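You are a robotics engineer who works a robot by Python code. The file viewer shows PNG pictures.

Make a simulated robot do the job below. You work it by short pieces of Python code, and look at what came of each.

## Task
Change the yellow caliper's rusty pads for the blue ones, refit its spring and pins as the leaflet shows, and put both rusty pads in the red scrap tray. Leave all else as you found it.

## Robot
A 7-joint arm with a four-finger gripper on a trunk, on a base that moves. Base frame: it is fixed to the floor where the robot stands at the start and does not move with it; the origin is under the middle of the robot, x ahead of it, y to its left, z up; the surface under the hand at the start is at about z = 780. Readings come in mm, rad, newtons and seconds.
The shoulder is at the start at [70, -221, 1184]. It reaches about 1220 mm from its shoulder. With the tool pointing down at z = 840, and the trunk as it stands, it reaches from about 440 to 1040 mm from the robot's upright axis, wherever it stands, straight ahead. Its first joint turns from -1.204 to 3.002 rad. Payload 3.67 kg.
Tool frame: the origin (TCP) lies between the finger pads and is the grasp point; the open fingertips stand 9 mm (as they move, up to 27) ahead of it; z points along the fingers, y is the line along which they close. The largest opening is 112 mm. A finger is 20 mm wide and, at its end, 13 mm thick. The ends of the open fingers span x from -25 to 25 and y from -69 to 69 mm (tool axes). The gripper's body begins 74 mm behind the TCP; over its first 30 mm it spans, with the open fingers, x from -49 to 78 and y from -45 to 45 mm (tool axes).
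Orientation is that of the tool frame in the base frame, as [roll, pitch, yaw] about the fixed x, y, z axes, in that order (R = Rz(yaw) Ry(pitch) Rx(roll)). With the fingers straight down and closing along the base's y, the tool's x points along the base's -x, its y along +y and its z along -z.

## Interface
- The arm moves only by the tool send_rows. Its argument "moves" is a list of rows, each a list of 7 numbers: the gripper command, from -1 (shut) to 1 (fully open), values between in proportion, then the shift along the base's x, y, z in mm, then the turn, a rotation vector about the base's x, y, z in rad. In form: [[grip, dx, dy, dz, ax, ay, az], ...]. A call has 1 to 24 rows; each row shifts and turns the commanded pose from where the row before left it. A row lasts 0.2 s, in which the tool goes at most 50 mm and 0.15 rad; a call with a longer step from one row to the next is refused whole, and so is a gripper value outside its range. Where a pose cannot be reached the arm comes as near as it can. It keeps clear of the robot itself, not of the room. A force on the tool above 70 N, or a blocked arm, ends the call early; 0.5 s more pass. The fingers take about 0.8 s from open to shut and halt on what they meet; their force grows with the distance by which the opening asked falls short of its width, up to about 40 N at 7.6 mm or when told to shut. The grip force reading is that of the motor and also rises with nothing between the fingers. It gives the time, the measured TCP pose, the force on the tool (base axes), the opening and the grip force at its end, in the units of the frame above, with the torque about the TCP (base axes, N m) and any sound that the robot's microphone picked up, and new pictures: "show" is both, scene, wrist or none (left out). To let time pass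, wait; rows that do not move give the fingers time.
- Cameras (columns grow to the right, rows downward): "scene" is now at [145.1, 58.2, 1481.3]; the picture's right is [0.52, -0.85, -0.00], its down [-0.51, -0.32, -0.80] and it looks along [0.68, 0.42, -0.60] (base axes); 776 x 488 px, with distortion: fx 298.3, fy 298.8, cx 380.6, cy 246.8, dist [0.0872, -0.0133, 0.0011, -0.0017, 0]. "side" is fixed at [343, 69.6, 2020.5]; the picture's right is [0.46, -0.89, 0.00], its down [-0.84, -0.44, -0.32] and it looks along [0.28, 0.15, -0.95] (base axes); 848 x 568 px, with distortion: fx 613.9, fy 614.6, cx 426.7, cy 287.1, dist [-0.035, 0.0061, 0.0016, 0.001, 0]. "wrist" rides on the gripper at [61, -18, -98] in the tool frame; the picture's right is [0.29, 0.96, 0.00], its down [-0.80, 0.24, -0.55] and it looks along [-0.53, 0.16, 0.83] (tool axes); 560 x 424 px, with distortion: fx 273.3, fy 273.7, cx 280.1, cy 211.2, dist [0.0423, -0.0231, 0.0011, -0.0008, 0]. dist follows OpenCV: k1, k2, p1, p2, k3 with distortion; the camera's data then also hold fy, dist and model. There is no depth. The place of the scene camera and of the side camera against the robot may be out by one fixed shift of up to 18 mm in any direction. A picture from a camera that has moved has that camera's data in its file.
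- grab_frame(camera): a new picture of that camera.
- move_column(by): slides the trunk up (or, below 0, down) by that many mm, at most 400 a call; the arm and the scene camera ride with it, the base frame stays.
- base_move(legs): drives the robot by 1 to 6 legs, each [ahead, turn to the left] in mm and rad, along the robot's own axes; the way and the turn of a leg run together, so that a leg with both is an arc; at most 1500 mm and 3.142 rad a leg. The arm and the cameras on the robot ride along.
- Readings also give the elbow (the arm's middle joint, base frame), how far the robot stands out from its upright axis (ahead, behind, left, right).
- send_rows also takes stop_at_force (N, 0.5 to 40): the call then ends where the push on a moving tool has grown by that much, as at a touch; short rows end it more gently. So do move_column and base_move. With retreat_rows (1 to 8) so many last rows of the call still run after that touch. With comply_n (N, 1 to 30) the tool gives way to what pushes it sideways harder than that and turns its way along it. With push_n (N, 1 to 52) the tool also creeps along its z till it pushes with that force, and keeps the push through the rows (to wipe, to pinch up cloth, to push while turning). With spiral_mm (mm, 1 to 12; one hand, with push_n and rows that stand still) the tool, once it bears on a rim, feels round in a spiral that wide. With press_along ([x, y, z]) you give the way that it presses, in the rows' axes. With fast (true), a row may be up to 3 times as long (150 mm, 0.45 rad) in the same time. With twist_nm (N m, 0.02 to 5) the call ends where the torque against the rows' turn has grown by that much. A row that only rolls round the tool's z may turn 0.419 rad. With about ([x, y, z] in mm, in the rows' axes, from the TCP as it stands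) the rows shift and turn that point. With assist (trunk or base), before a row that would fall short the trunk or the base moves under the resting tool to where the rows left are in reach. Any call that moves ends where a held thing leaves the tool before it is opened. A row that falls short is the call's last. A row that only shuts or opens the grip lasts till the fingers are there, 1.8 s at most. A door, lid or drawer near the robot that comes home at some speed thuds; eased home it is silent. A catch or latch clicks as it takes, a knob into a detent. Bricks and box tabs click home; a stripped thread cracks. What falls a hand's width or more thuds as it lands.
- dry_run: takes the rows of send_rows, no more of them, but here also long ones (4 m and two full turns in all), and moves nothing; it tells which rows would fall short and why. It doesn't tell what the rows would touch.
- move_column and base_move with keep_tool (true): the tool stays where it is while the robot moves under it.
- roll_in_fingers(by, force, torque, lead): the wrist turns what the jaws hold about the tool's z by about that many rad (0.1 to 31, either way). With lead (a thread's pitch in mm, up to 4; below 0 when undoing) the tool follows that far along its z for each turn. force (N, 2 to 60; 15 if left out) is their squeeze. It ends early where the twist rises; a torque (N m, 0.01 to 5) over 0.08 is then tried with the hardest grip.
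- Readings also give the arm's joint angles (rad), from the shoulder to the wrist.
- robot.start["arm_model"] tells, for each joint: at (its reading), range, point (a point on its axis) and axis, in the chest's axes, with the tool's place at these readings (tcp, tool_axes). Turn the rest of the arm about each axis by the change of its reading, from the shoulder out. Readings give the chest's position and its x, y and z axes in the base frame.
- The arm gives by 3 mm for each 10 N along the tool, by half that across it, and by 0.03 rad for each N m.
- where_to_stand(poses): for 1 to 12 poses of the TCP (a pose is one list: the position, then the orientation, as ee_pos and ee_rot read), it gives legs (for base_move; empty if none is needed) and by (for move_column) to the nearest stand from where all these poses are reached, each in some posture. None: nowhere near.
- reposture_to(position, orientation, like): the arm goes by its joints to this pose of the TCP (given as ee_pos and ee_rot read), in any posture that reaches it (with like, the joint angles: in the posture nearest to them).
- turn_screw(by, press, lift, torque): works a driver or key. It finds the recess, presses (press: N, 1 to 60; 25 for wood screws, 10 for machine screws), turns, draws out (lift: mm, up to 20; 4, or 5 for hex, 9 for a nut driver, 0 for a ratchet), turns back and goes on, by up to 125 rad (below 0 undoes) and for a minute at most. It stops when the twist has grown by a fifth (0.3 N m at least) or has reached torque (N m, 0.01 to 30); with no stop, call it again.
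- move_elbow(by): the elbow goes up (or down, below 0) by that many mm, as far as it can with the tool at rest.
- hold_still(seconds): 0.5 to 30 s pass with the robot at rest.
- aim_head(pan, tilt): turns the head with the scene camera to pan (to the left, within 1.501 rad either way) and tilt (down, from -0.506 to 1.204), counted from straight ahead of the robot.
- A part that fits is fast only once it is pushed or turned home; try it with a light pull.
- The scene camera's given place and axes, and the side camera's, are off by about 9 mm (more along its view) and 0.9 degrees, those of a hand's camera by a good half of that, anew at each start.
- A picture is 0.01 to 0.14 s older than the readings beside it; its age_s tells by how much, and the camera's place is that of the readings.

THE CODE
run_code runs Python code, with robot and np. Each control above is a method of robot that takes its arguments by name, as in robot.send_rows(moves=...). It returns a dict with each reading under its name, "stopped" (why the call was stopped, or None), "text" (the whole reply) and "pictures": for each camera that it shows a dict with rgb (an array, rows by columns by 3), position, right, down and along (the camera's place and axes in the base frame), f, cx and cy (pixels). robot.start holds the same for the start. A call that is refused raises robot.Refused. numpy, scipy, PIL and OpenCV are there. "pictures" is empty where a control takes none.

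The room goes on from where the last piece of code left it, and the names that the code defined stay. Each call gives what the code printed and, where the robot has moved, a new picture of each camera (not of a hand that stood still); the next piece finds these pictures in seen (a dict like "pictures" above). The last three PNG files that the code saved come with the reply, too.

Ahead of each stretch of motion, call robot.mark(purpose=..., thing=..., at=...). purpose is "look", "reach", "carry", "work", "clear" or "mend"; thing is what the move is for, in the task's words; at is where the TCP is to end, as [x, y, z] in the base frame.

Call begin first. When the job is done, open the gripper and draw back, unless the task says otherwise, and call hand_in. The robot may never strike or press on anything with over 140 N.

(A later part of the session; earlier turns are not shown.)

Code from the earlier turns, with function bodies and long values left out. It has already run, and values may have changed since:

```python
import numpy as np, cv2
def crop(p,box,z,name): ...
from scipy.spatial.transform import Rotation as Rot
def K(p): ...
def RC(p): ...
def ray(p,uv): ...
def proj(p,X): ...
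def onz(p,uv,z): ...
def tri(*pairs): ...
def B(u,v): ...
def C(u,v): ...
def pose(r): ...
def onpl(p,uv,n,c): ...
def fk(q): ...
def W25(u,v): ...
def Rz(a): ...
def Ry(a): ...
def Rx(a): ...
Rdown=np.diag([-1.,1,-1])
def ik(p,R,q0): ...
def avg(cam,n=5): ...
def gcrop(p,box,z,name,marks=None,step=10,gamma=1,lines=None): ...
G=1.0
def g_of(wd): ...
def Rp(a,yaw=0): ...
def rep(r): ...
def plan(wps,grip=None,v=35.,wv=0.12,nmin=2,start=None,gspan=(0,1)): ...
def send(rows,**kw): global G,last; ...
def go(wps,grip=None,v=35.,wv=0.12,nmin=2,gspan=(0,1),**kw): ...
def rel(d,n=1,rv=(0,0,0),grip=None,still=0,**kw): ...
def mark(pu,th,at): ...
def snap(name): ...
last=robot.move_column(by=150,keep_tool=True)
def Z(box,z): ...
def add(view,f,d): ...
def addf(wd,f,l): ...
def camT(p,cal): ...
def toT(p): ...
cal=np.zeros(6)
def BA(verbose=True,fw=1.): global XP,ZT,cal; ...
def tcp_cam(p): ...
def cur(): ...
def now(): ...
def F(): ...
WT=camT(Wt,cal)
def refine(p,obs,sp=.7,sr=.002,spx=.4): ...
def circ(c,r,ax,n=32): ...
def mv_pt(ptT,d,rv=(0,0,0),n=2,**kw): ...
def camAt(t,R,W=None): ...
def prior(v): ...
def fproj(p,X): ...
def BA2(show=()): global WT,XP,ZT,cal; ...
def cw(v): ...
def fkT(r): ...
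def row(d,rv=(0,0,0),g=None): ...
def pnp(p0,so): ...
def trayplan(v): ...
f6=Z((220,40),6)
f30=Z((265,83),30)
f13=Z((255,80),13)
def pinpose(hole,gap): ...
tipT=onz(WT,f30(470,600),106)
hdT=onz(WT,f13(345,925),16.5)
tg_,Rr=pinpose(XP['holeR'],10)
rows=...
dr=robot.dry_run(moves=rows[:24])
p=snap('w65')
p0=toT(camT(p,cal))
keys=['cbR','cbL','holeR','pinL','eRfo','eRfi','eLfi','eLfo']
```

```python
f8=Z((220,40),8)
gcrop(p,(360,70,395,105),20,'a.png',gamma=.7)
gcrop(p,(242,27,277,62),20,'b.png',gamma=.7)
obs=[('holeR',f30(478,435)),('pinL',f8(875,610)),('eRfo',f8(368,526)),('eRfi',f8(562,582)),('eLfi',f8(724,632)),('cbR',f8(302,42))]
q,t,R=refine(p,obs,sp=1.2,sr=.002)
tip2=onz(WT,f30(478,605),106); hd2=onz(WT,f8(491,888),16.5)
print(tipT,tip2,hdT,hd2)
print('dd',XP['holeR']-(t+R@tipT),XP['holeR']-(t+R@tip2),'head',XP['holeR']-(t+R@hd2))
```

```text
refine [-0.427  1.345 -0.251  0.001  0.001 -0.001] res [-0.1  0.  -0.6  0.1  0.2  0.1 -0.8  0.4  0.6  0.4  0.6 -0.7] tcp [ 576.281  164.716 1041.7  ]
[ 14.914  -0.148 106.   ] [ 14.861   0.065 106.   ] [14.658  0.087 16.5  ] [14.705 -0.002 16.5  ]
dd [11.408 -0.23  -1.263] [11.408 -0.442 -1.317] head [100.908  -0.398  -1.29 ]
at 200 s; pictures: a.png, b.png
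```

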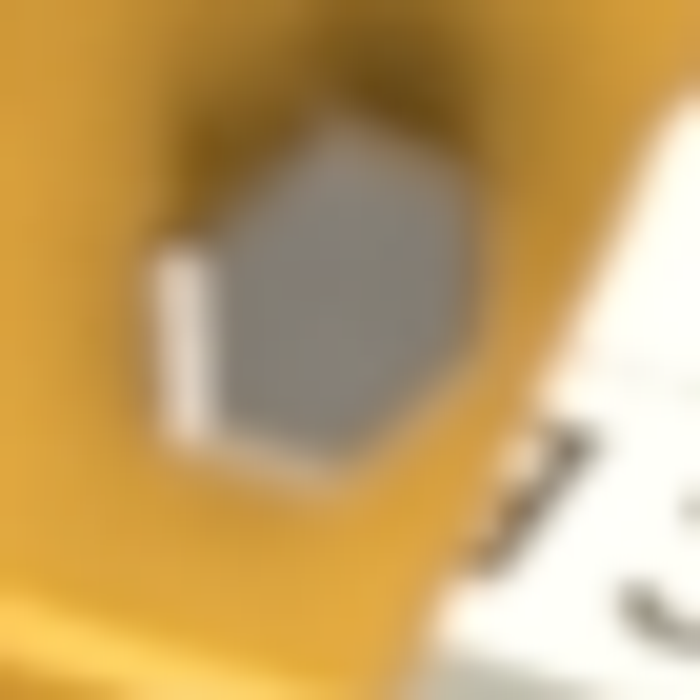

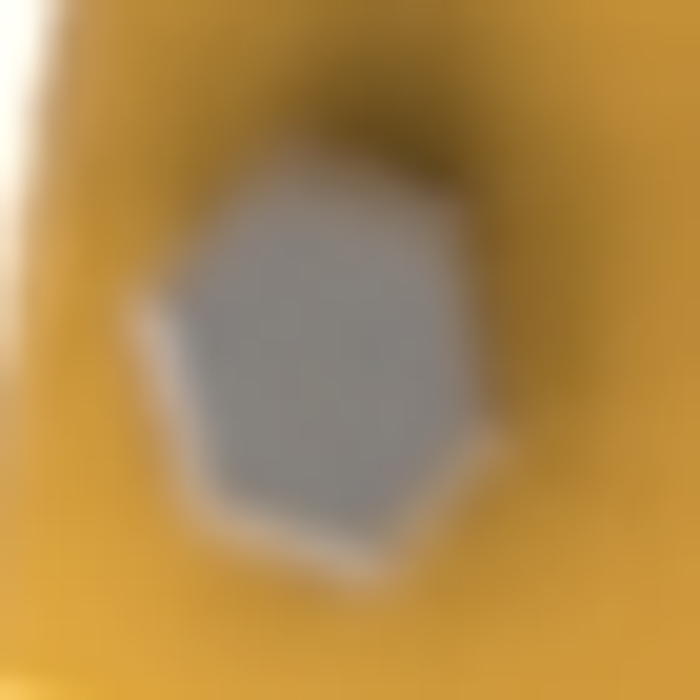

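```python
obs=obs[:-1]+[('cbR',Z((242,27),20)(320,358)),('cbL',Z((360,70),20)(335,295))]
q,t,R=refine(p,obs,sp=1.2,sr=.002)
tipT=(tipT+2*tip2)/3; hdT=(hdT+hd2)/2
dd=XP['holeR']-(t+R@tipT); print(dd)
mark('work','right pin',[663.5,164.4,1040.5])
rel([dd[0]-3,dd[1],dd[2]],2,stop_at_force=4)
now()
p=snap('w66')
p0=toT(camT(p,cal))
gcrop(p,(220,40,360,190),8,'b.png',gamma=.7)
gcrop(p,(265,83,300,118),30,'c.png',gamma=.7,marks=[proj(WT,tipT)[0],proj(WT,tipT+[0,0,3])[0]])
```

```text
refine [-0.507  1.062  0.245  0.001  0.     0.   ] res [-0.   0.1 -0.4  0.3  0.3  0.1 -0.7  0.4  0.7  0.5  0.5 -0.5 -0.4 -0.7] tcp [ 576.837  164.737 1041.766]
[10.847 -0.337 -1.395]
t=200.7 p [ 586.872  165.044 1039.1  ] rv [ 0.004 -1.575 -0.001] F [-0.242  0.203 -1.   ] M [-0.006  0.013  0.01 ] w 14.1 ff 39.6 stop None
    ['joint angles: [1.967, 0.632, 0.154, 2.3, -0.581, 1.682, -0.52]', "joints allow a turn about the tool's z of: [4.014, -2.967]"]
now [ 586.408  164.529 1038.055] [ 0.003 -1.575 -0.002]
at 201 s; pictures: scene, wrist, side, b.png, c.png
```

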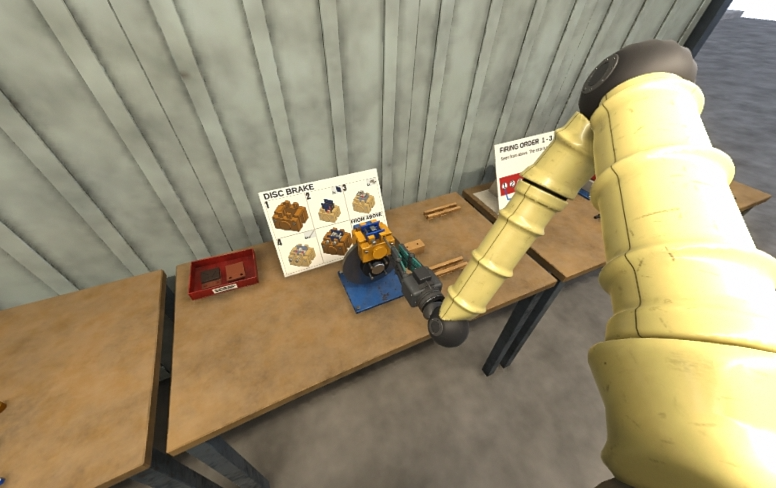

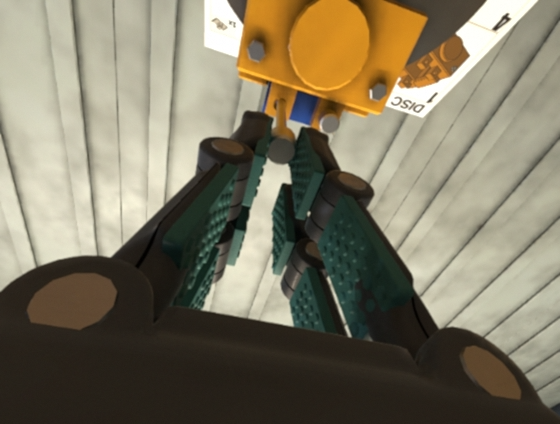

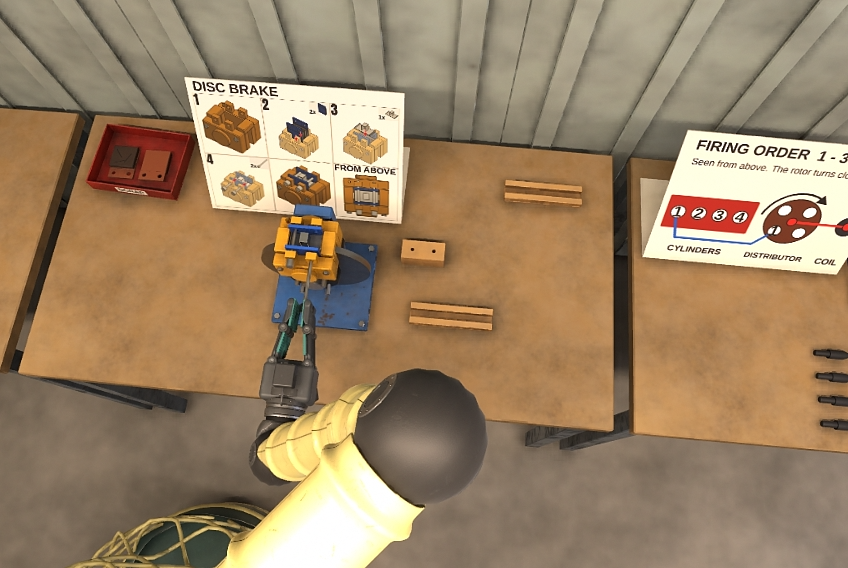

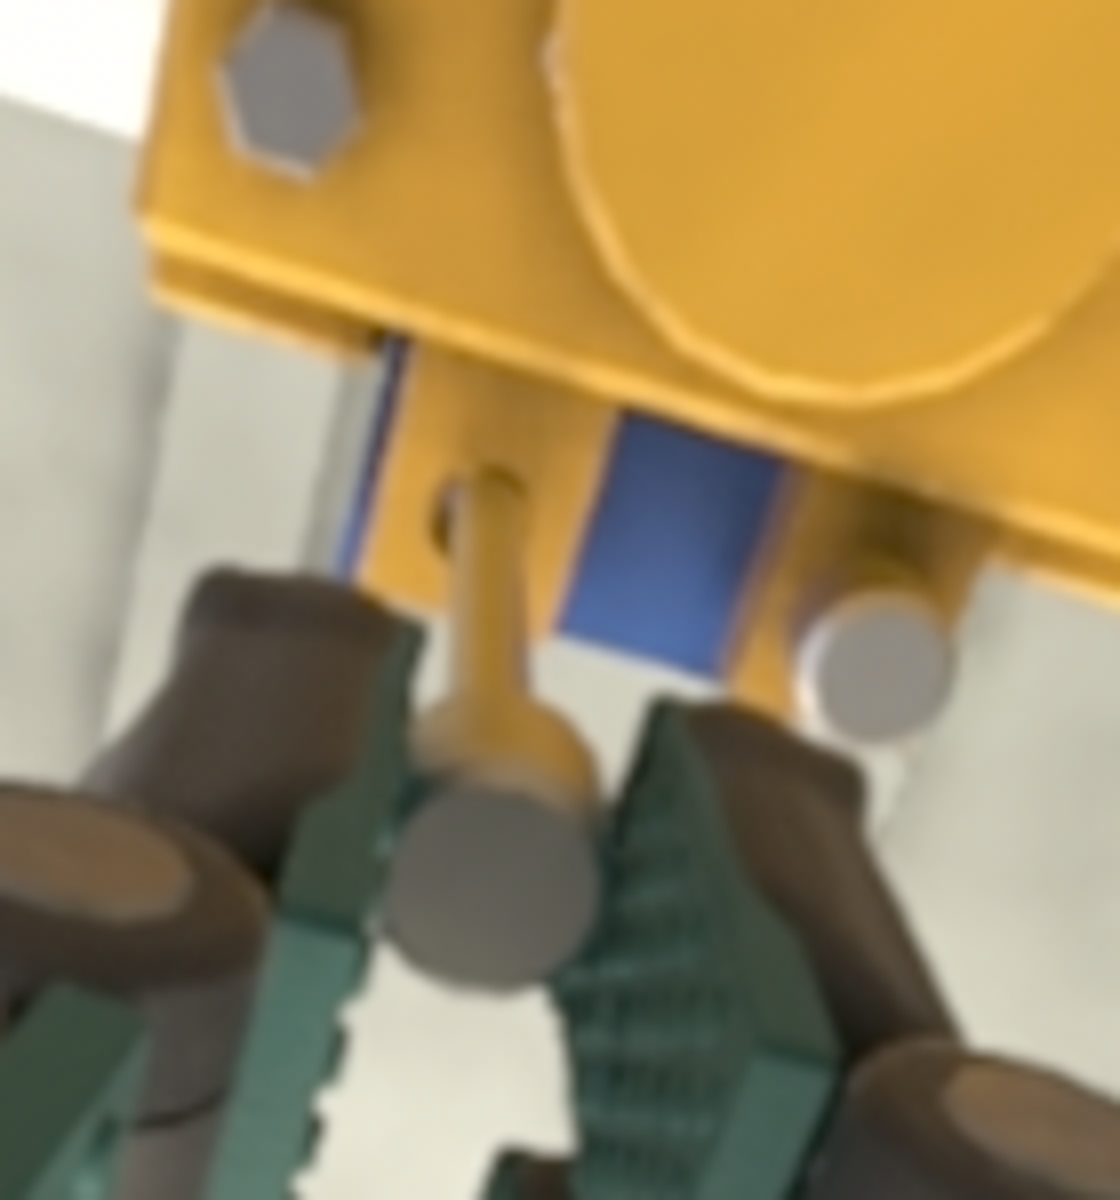

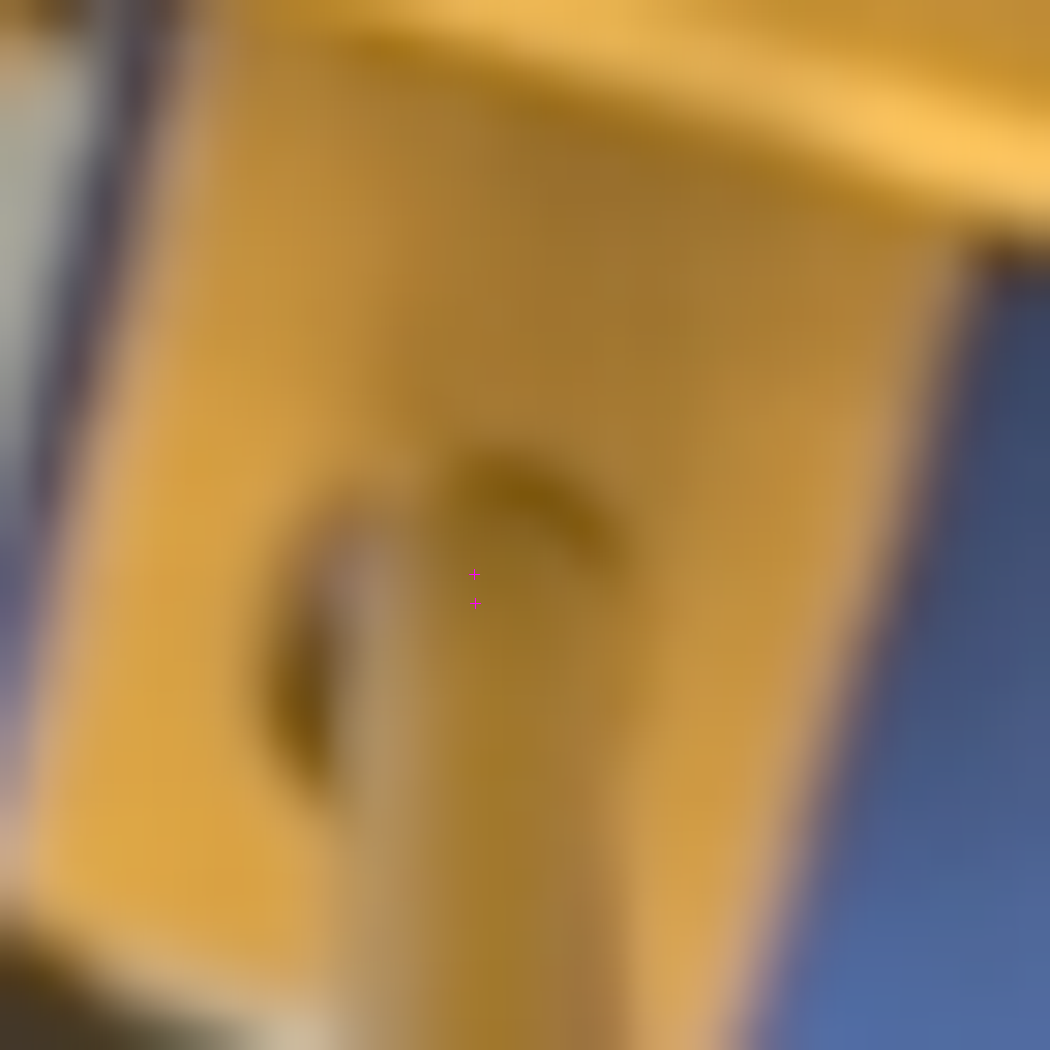

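```python
obs=[('pinL',f8(881,667)),('eRfo',f8(355,583)),('eRfi',f8(556,636)),('eLfi',f8(722,683)),('cbR',f8(292,87))]
q,t,R=refine(p,obs,sp=1.2,sr=.002)
print(proj(q,XP['holeR']),proj(q,XP['cbL']))
dd=XP['holeR']-(t+R@tipT); print(dd, XP['holeR']-(t+R@hdT))
gcrop(p,(362,75,397,110),20,'a.png',gamma=.7,marks=proj(q,XP['cbL']))
gcrop(p,(265,83,300,118),30,'c.png',gamma=.7,marks=[proj(WT,tipT)[0],proj(q,XP['holeR'])[0]],lines=[proj(q,[XP['holeR']+4.6*np.array([0,np.cos(a),np.sin(a)]) for a in np.linspace(0,6.3,30)])])
```

```text
refine [ 0.031  1.895  0.191  0.001  0.    -0.002] res [-0.8  0.2  0.6 -0.5 -0.7  0.3  0.8  0.7  0.1 -0.4] tcp [ 584.958  164.518 1038.741]
[[279.459 103.459]] [[377.615  90.107]]
[ 2.683 -0.274  1.308] [92.183 -0.244  1.59 ]
at 201 s; pictures: a.png, c.png
```

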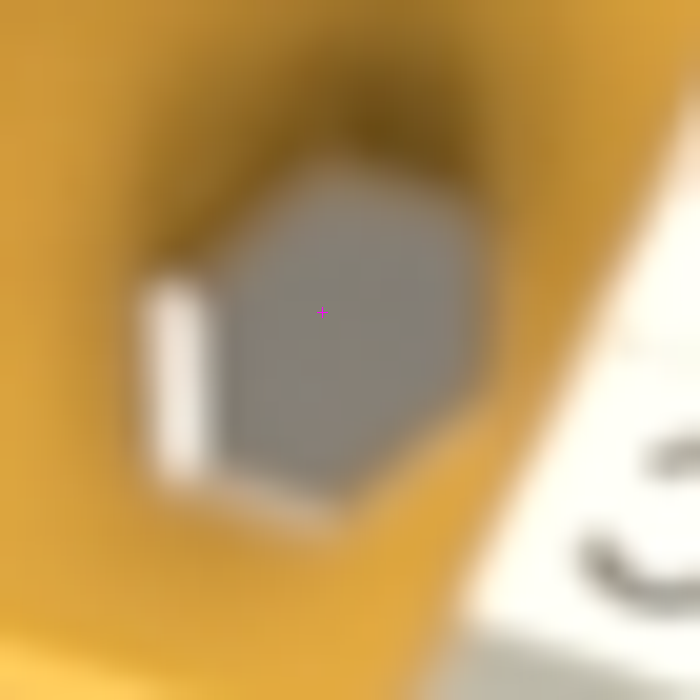

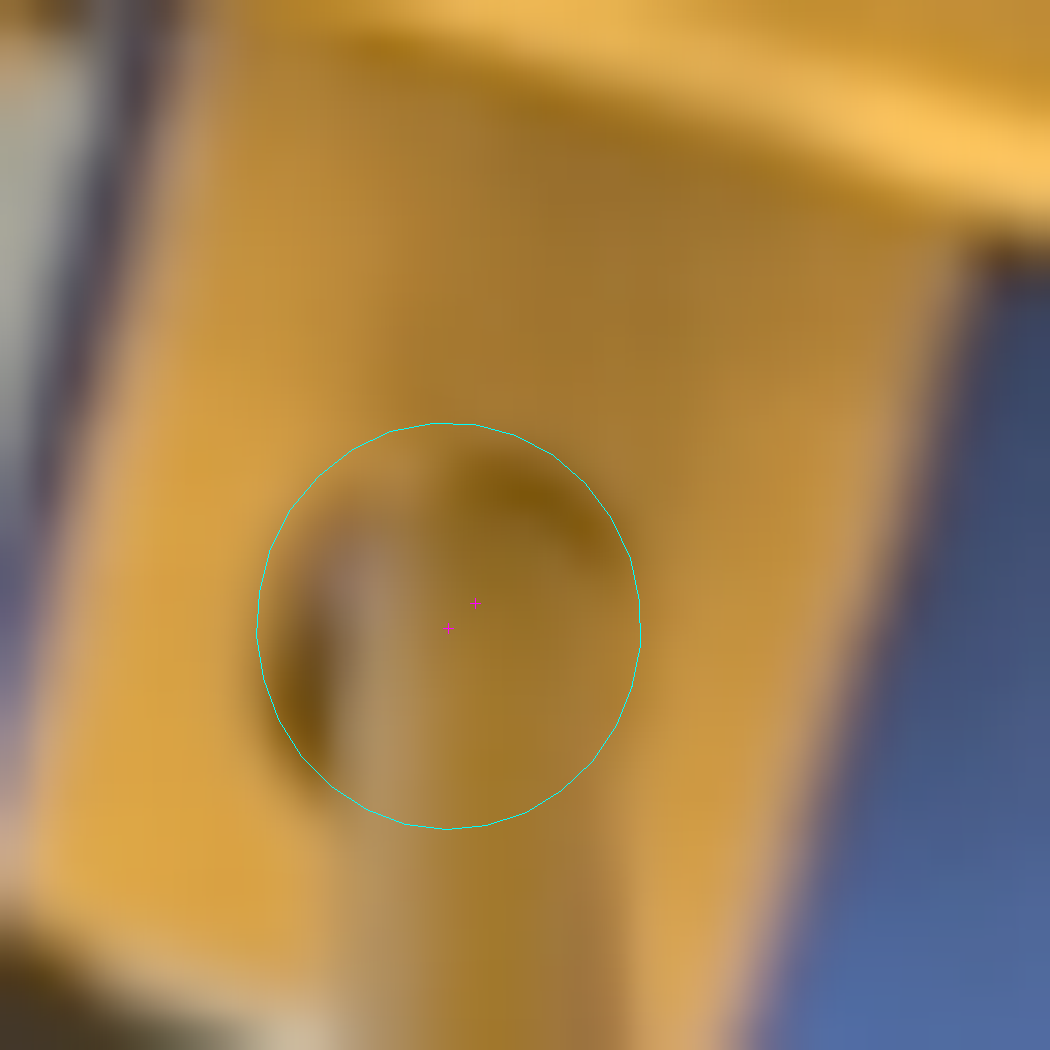

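```python
send([row([0.7,-.3,1.3])]+[row([3,0,0])]*2+[row([4.7,0,0])]*5,stop_at_force=6)
now()
p=snap('w67')
p0=toT(camT(p,cal))
gcrop(p,(220,40,400,190),6,'b.png',gamma=.7,marks=[proj(p0,XP[k])[0] for k in keys])
s=avg('side'); gcrop(s,(270,205,340,300),12,'a.png',gamma=.7)
```

```text
t=202.8 p [ 615.901  163.66  1041.5  ] rv [ 0.006 -1.577  0.   ] F [-0.67  0.48  0.3 ] M [0.052 0.022 0.14 ] w 14.1 ff 39.8 stop None
    ['joint angles: [1.977, 0.627, 0.178, 2.248, -0.559, 1.621, -0.504]', "joints allow a turn about the tool's z of: [4.014, -2.967]"]
now [ 615.927  163.236 1040.187] [ 0.005 -1.576  0.001]
at 203 s; pictures: scene, wrist, side, b.png, a.png
```

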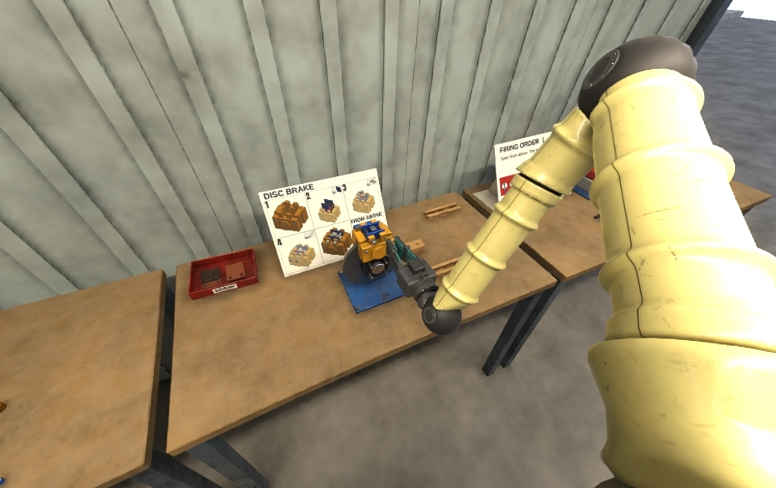

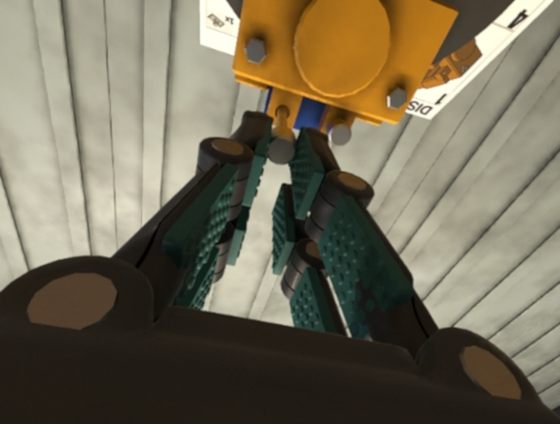

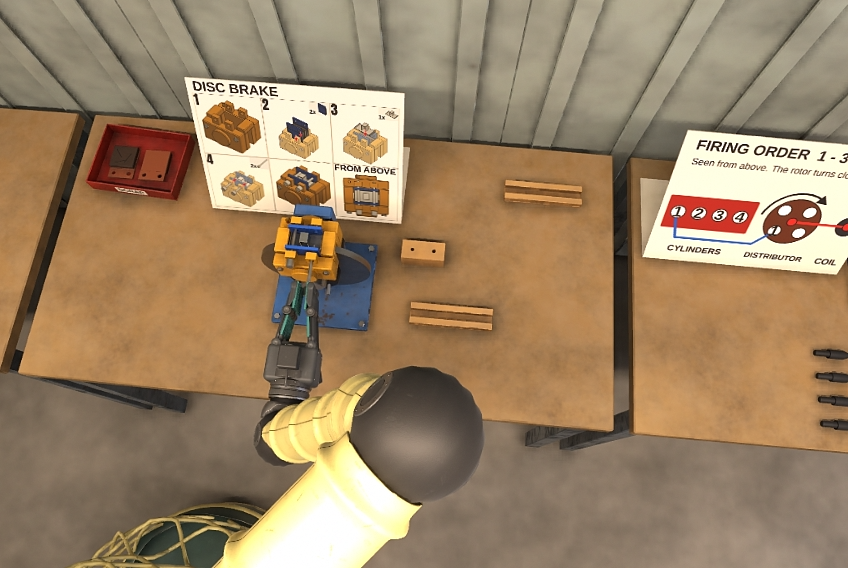

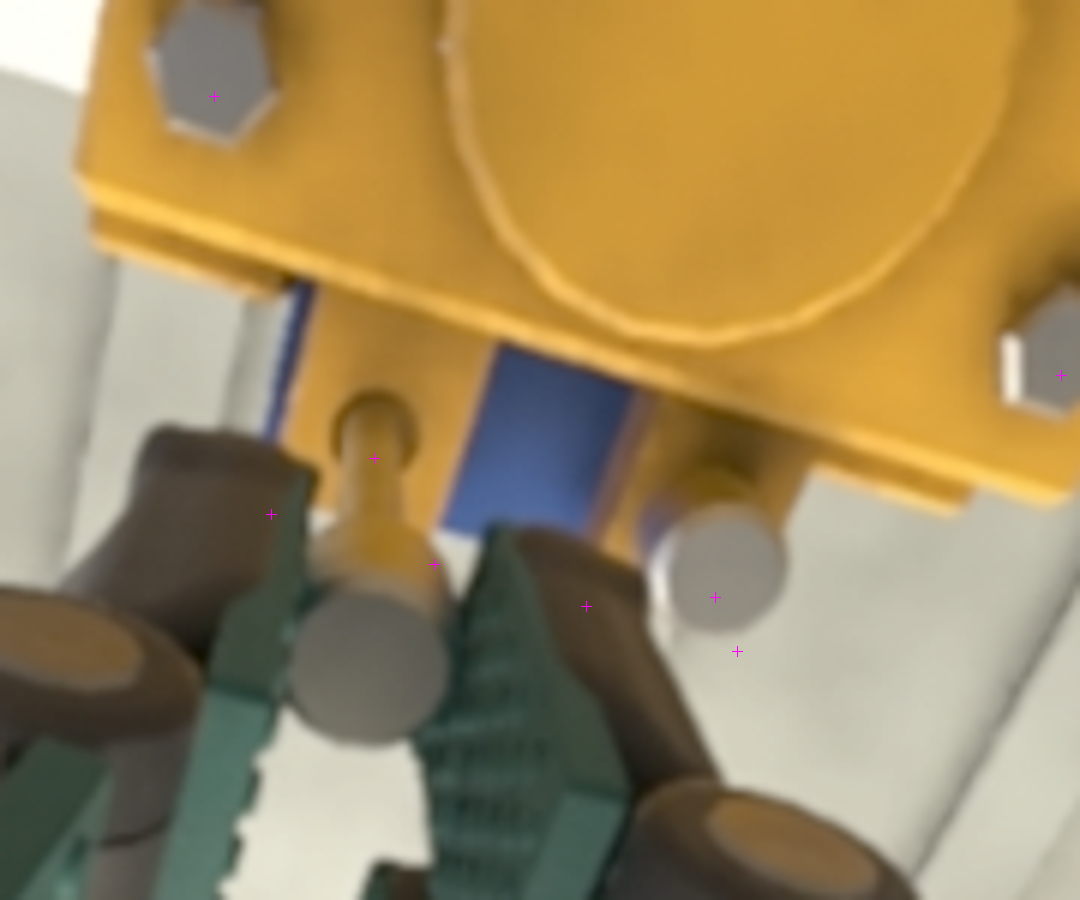

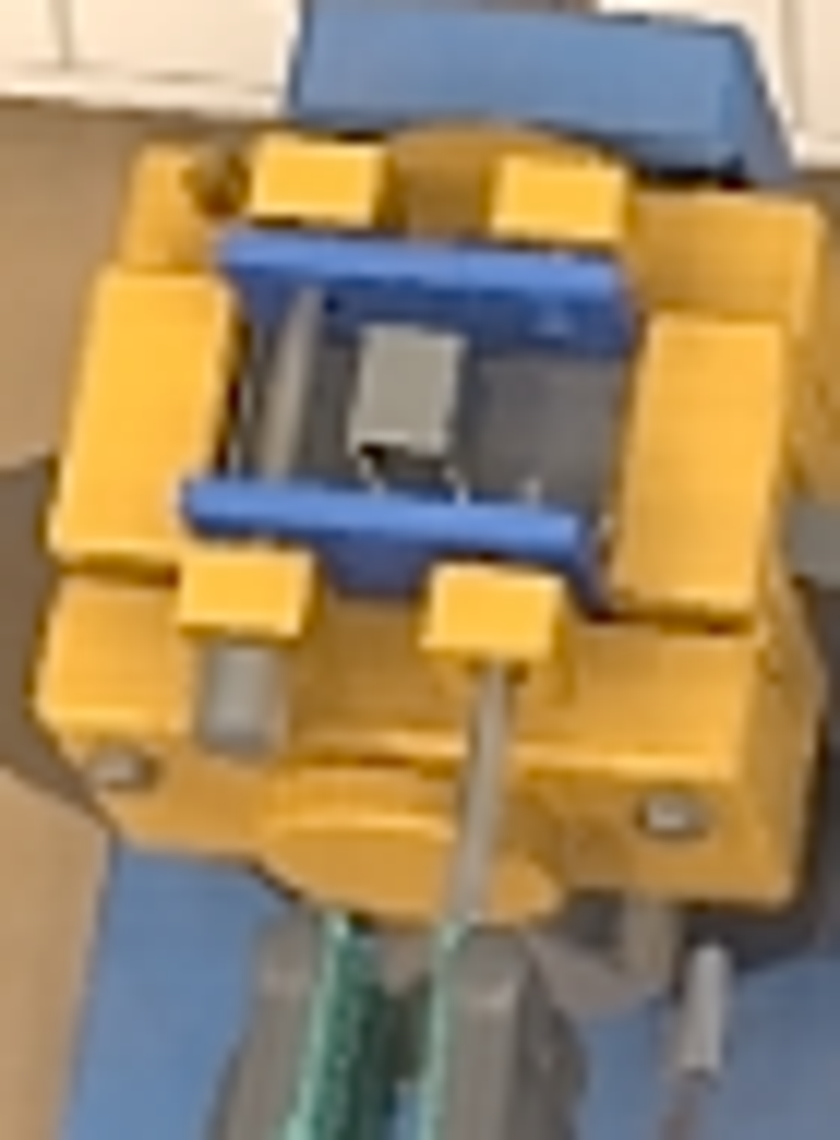

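```python
obs=[('pinL',f6(727,568)),('holeR',f6(374,432)),('eRfi',f6(441,528)),('cbR',f6(214,68)),('cbL',f6(1064,350))]
q,t,R=refine(p,obs,sp=1.5,sr=.003)
print(XP['holeR']-(t+R@tipT), XP['holeR']-(t+R@hdT), Rot.from_matrix(R@Rdown.T).as_rotvec())
print(onz(WT,f6(368,666),16.5),hdT)
print(last['text'])
```

```text
refine [-0.198  2.205 -0.367  0.004  0.001 -0.001] res [-1.3  0.2  0.7 -0.1 -0.5  1.7  0.7 -0.6  0.2 -0.8] tcp [ 614.178  163.034 1040.875]
[-26.589   0.974  -1.219] [62.909  1.226 -0.605] [ 0.006 -1.58  -0.   ]
[14.7   -0.019 16.5  ] [14.681  0.043 16.5  ]
clock: 202.8
ee_pos: [512.4, 378.9, 1041.5]
ee_rot: [0.53, 1.564, 0.911]
ft_force: [-0.8, 0.2, 0.3]
wrist_torque: [0.04, 0.04, 0.14]
width: 14.1
finger_force: 39.8
joint angles: [1.977, 0.627, 0.178, 2.248, -0.559, 1.621, -0.504]
elbow: [380.5, 89.0, 1471.1]
joints allow a turn about the tool's z of: [4.014, -2.967]
trunk travel left (down, up): [-783.0, 57.0]
robot x, y, heading: [-226.5, 450.8, 0.291]
stands out: [714.0, 280.0, 300.0, 614.0]
chest position: [-225.7, 452.4, 1334.1]
chest axes: [[0.957, 0.2901, 0.0], [-0.2901, 0.957, 0.0001], [0.0, -0.0001, 1.0]]
head pan, tilt: [-0.349, 0.749]
at 203 s; pictures: none, as the robot has not moved
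```

```python
send([row([4,.9,-.3])]+[row([4,0,0])]*5,stop_at_force=16)
now()
p=snap('w68')
p0=toT(camT(p,cal))
gcrop(p,(220,40,430,190),5,'b.png',gamma=.7,marks=[proj(p0,XP[k])[0] for k in keys])
s=avg('side'); gcrop(s,(270,205,340,300),12,'a.png',gamma=.7)
```

```text
t=204.5 p [ 635.476  163.116 1041.5  ] rv [ 0.003 -1.576 -0.   ] F [-9.529  0.654  1.4  ] M [-0.009  0.058 -0.03 ] w 14.1 ff 39.6 stop None
    ['joint angles: [1.974, 0.611, 0.199, 2.21, -0.532, 1.592, -0.494]', "joints allow a turn about the tool's z of: [4.189, -2.967]"]
now [ 636.384  163.661 1040.421] [ 0.003 -1.575 -0.   ]
at 205 s; pictures: scene, wrist, side, b.png, a.png
```

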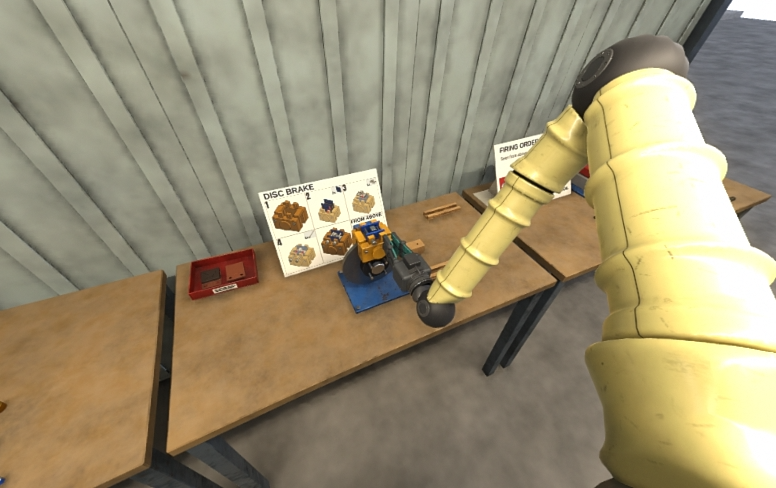

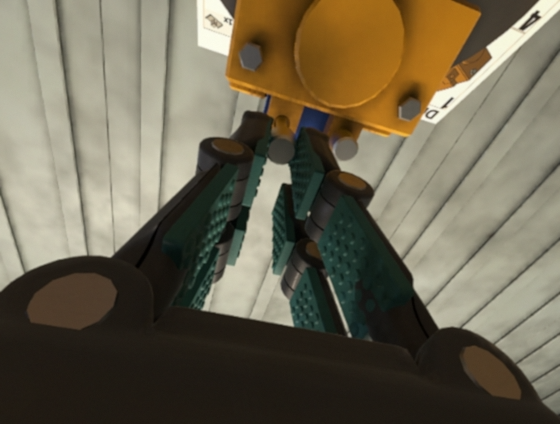

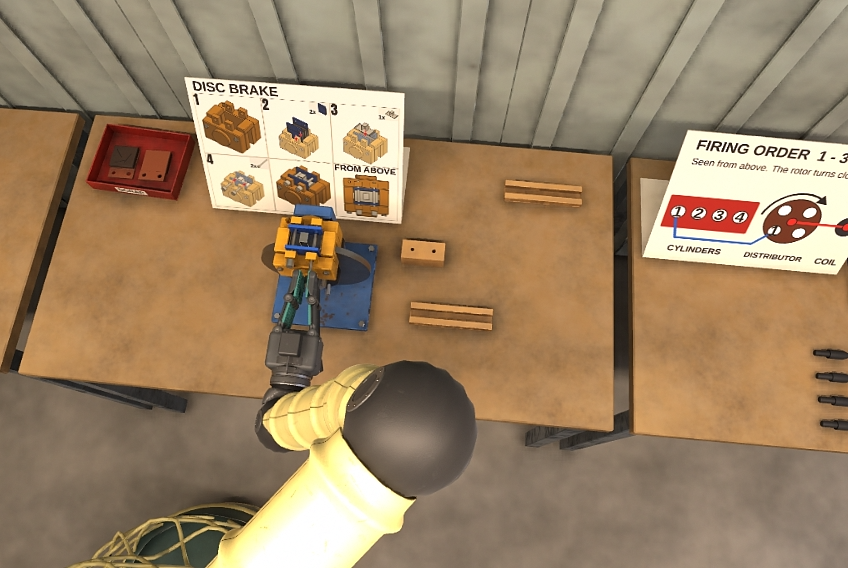

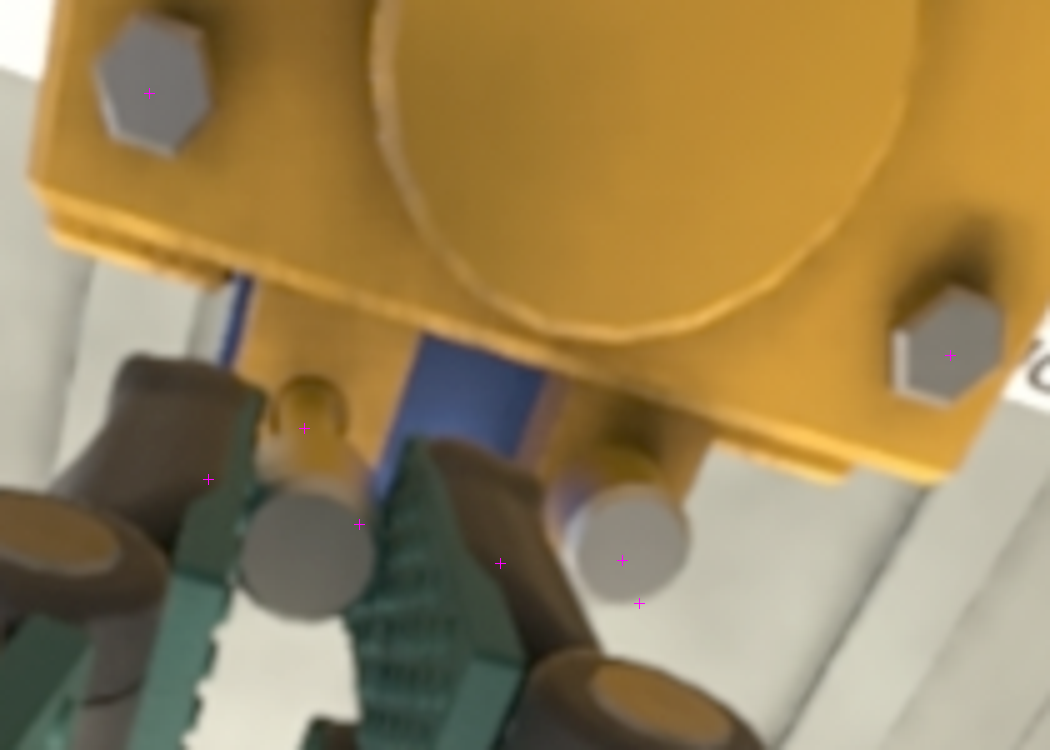

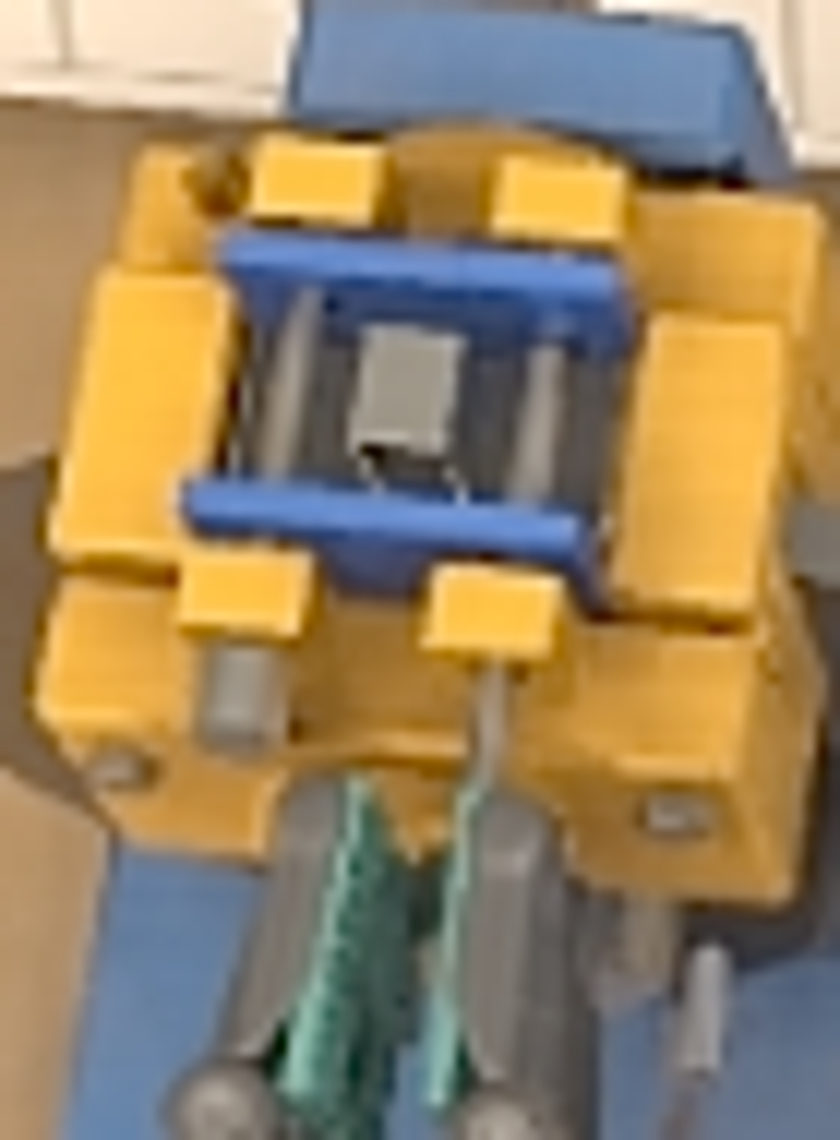

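```python
send([row([3,.3,0])]+[row([3,0,0])]*5,stop_at_force=12)
now()
p=snap('w69')
p0=toT(camT(p,cal))
gcrop(p,(220,40,450,190),5,'b.png',gamma=.7,marks=[proj(p0,XP[k])[0] for k in keys])
s=avg('side'); gcrop(s,(270,205,340,300),12,'a.png',gamma=.7)
```

```text
t=206.1 p [ 654.583  163.294 1040.6  ] rv [ 0.002 -1.572 -0.   ] F [-7.781  0.177  0.   ] M [-0.01   0.219  0.02 ] w 14.1 ff 39.5 stop None
    ['joint angles: [1.977, 0.6, 0.211, 2.178, -0.513, 1.557, -0.483]', "joints allow a turn about the tool's z of: [4.189, -2.793]"]
now [ 654.434  163.268 1040.184] [ 0.002 -1.572 -0.001]
at 206 s; pictures: scene, wrist, side, b.png, a.png
```

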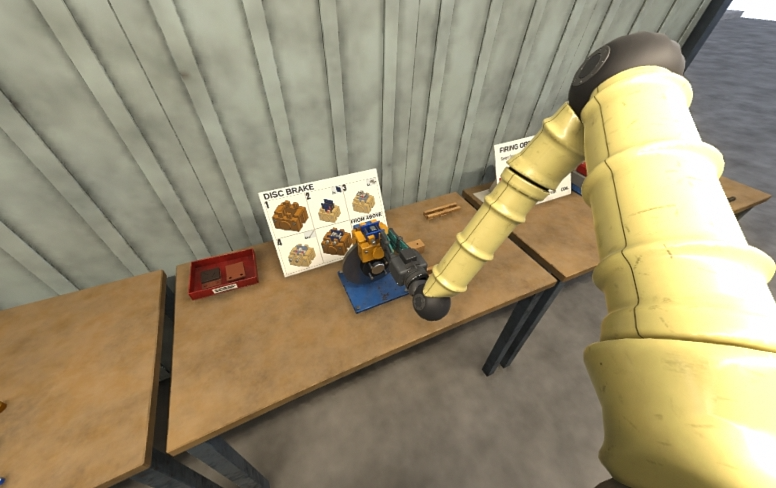

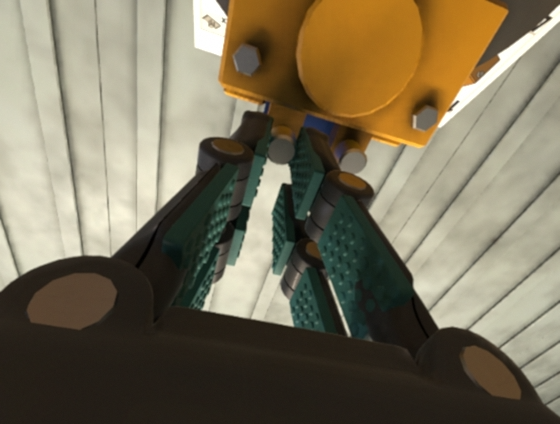

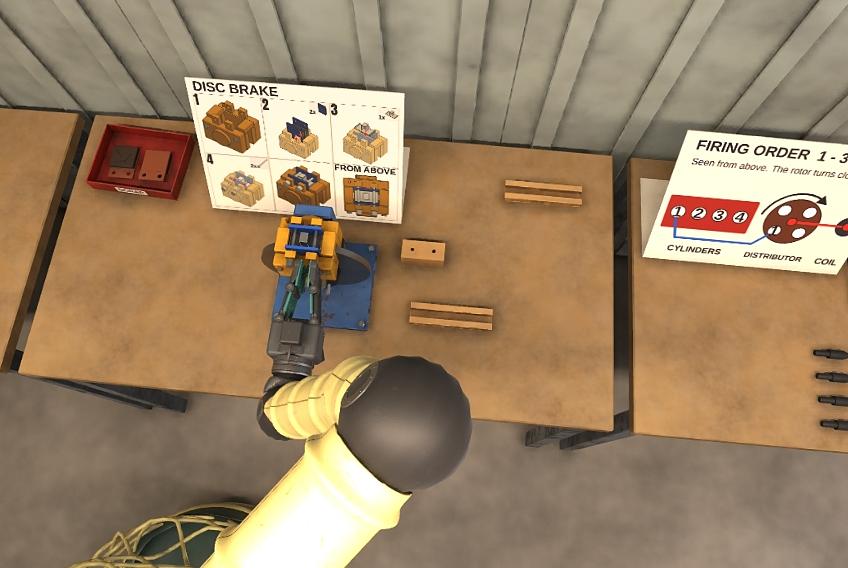

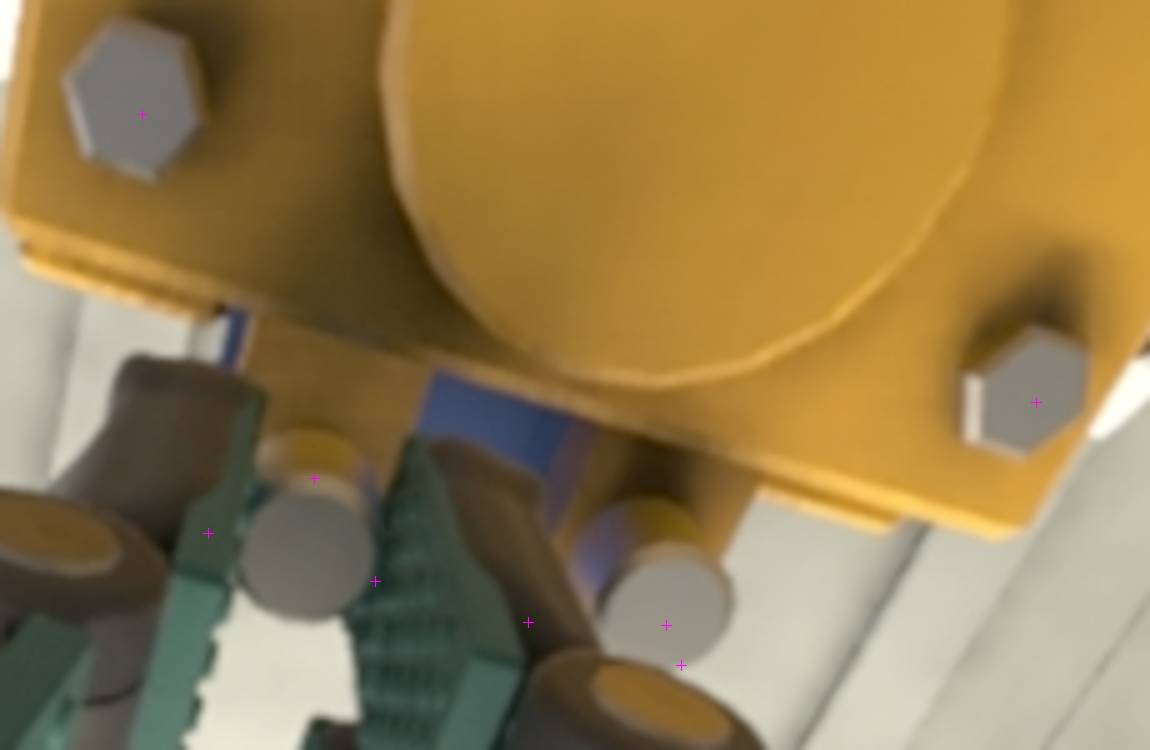

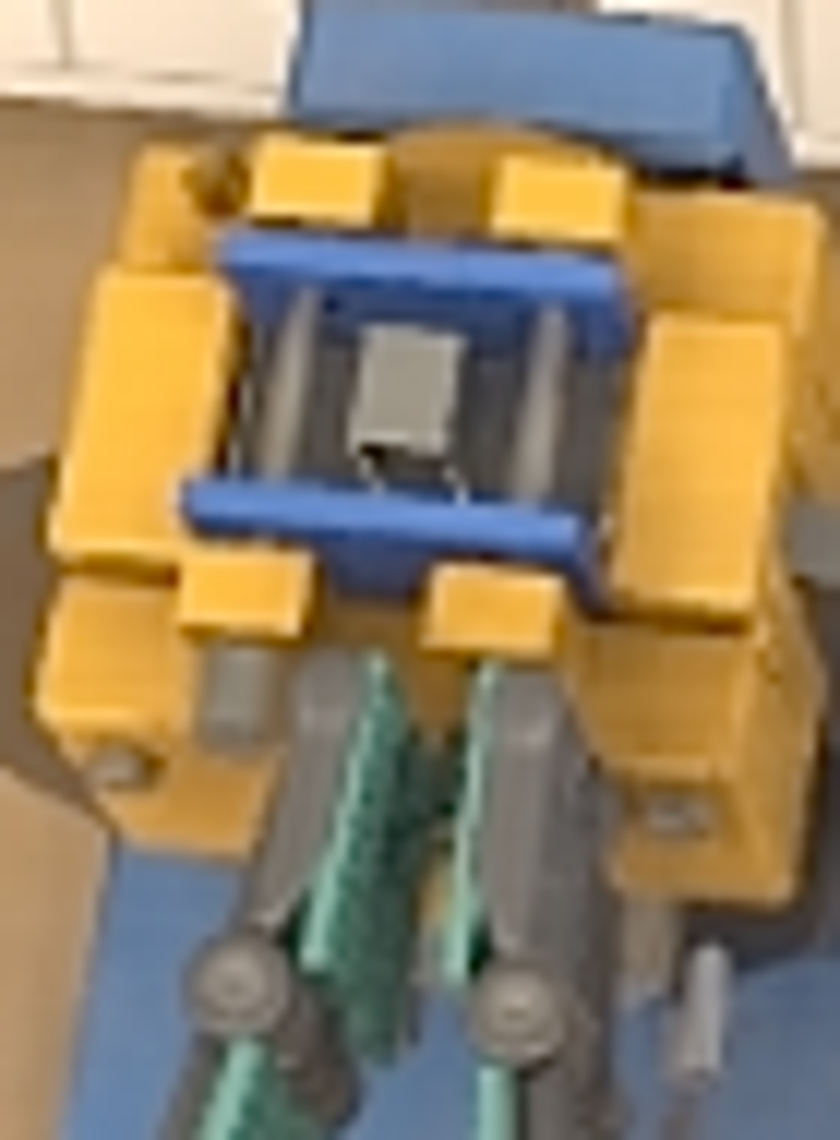

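```python
send([row([2,0,0])]*8,stop_at_force=13)
print(last['text'])
now()
p=snap('w70')
p0=toT(camT(p,cal))
gcrop(p,(220,40,450,190),5,'b.png',gamma=.7,marks=[proj(p0,XP[k])[0] for k in keys+['pinR']])
s=avg('side'); gcrop(s,(270,205,340,300),12,'a.png',gamma=.7)
```

```text
t=207.9 p [ 665.423  164.595 1041.1  ] rv [ 0.004 -1.571 -0.001] F [-20.185  -0.182   1.3  ] M [-0.042  0.221  0.   ] w 14.1 ff 39.9 stop None
    ['joint angles: [1.976, 0.592, 0.22, 2.155, -0.503, 1.538, -0.475]', "joints allow a turn about the tool's z of: [4.189, -2.793]", 'heard: snap']
clock: 207.9
ee_pos: [558.1, 398.0, 1041.1]
ee_rot: [1.338, 1.568, 1.717]
ft_force: [-18.7, -7.6, 1.3]
wrist_torque: [-0.12, 0.19, 0.0]
width: 14.1
finger_force: 39.9
joint angles: [1.976, 0.592, 0.22, 2.155, -0.503, 1.538, -0.475]
elbow: [386.3, 108.5, 1470.8]
joints allow a turn about the tool's z of: [4.189, -2.793]
trunk travel left (down, up): [-783.0, 57.0]
robot x, y, heading: [-226.6, 450.7, 0.289]
stands out: [762.0, 280.0, 300.0, 598.0]
chest position: [-227.5, 453.0, 1335.0]
chest axes: [[0.9571, 0.2897, 0.0017], [-0.2897, 0.9571, 0.0003], [-0.0015, -0.0007, 1.0]]
head pan, tilt: [-0.349, 0.749]
heard: snap
now [ 665.282  164.337 1040.235] [ 0.003 -1.572 -0.001]
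at 208 s; pictures: scene, wrist, side, b.png, a.png
```

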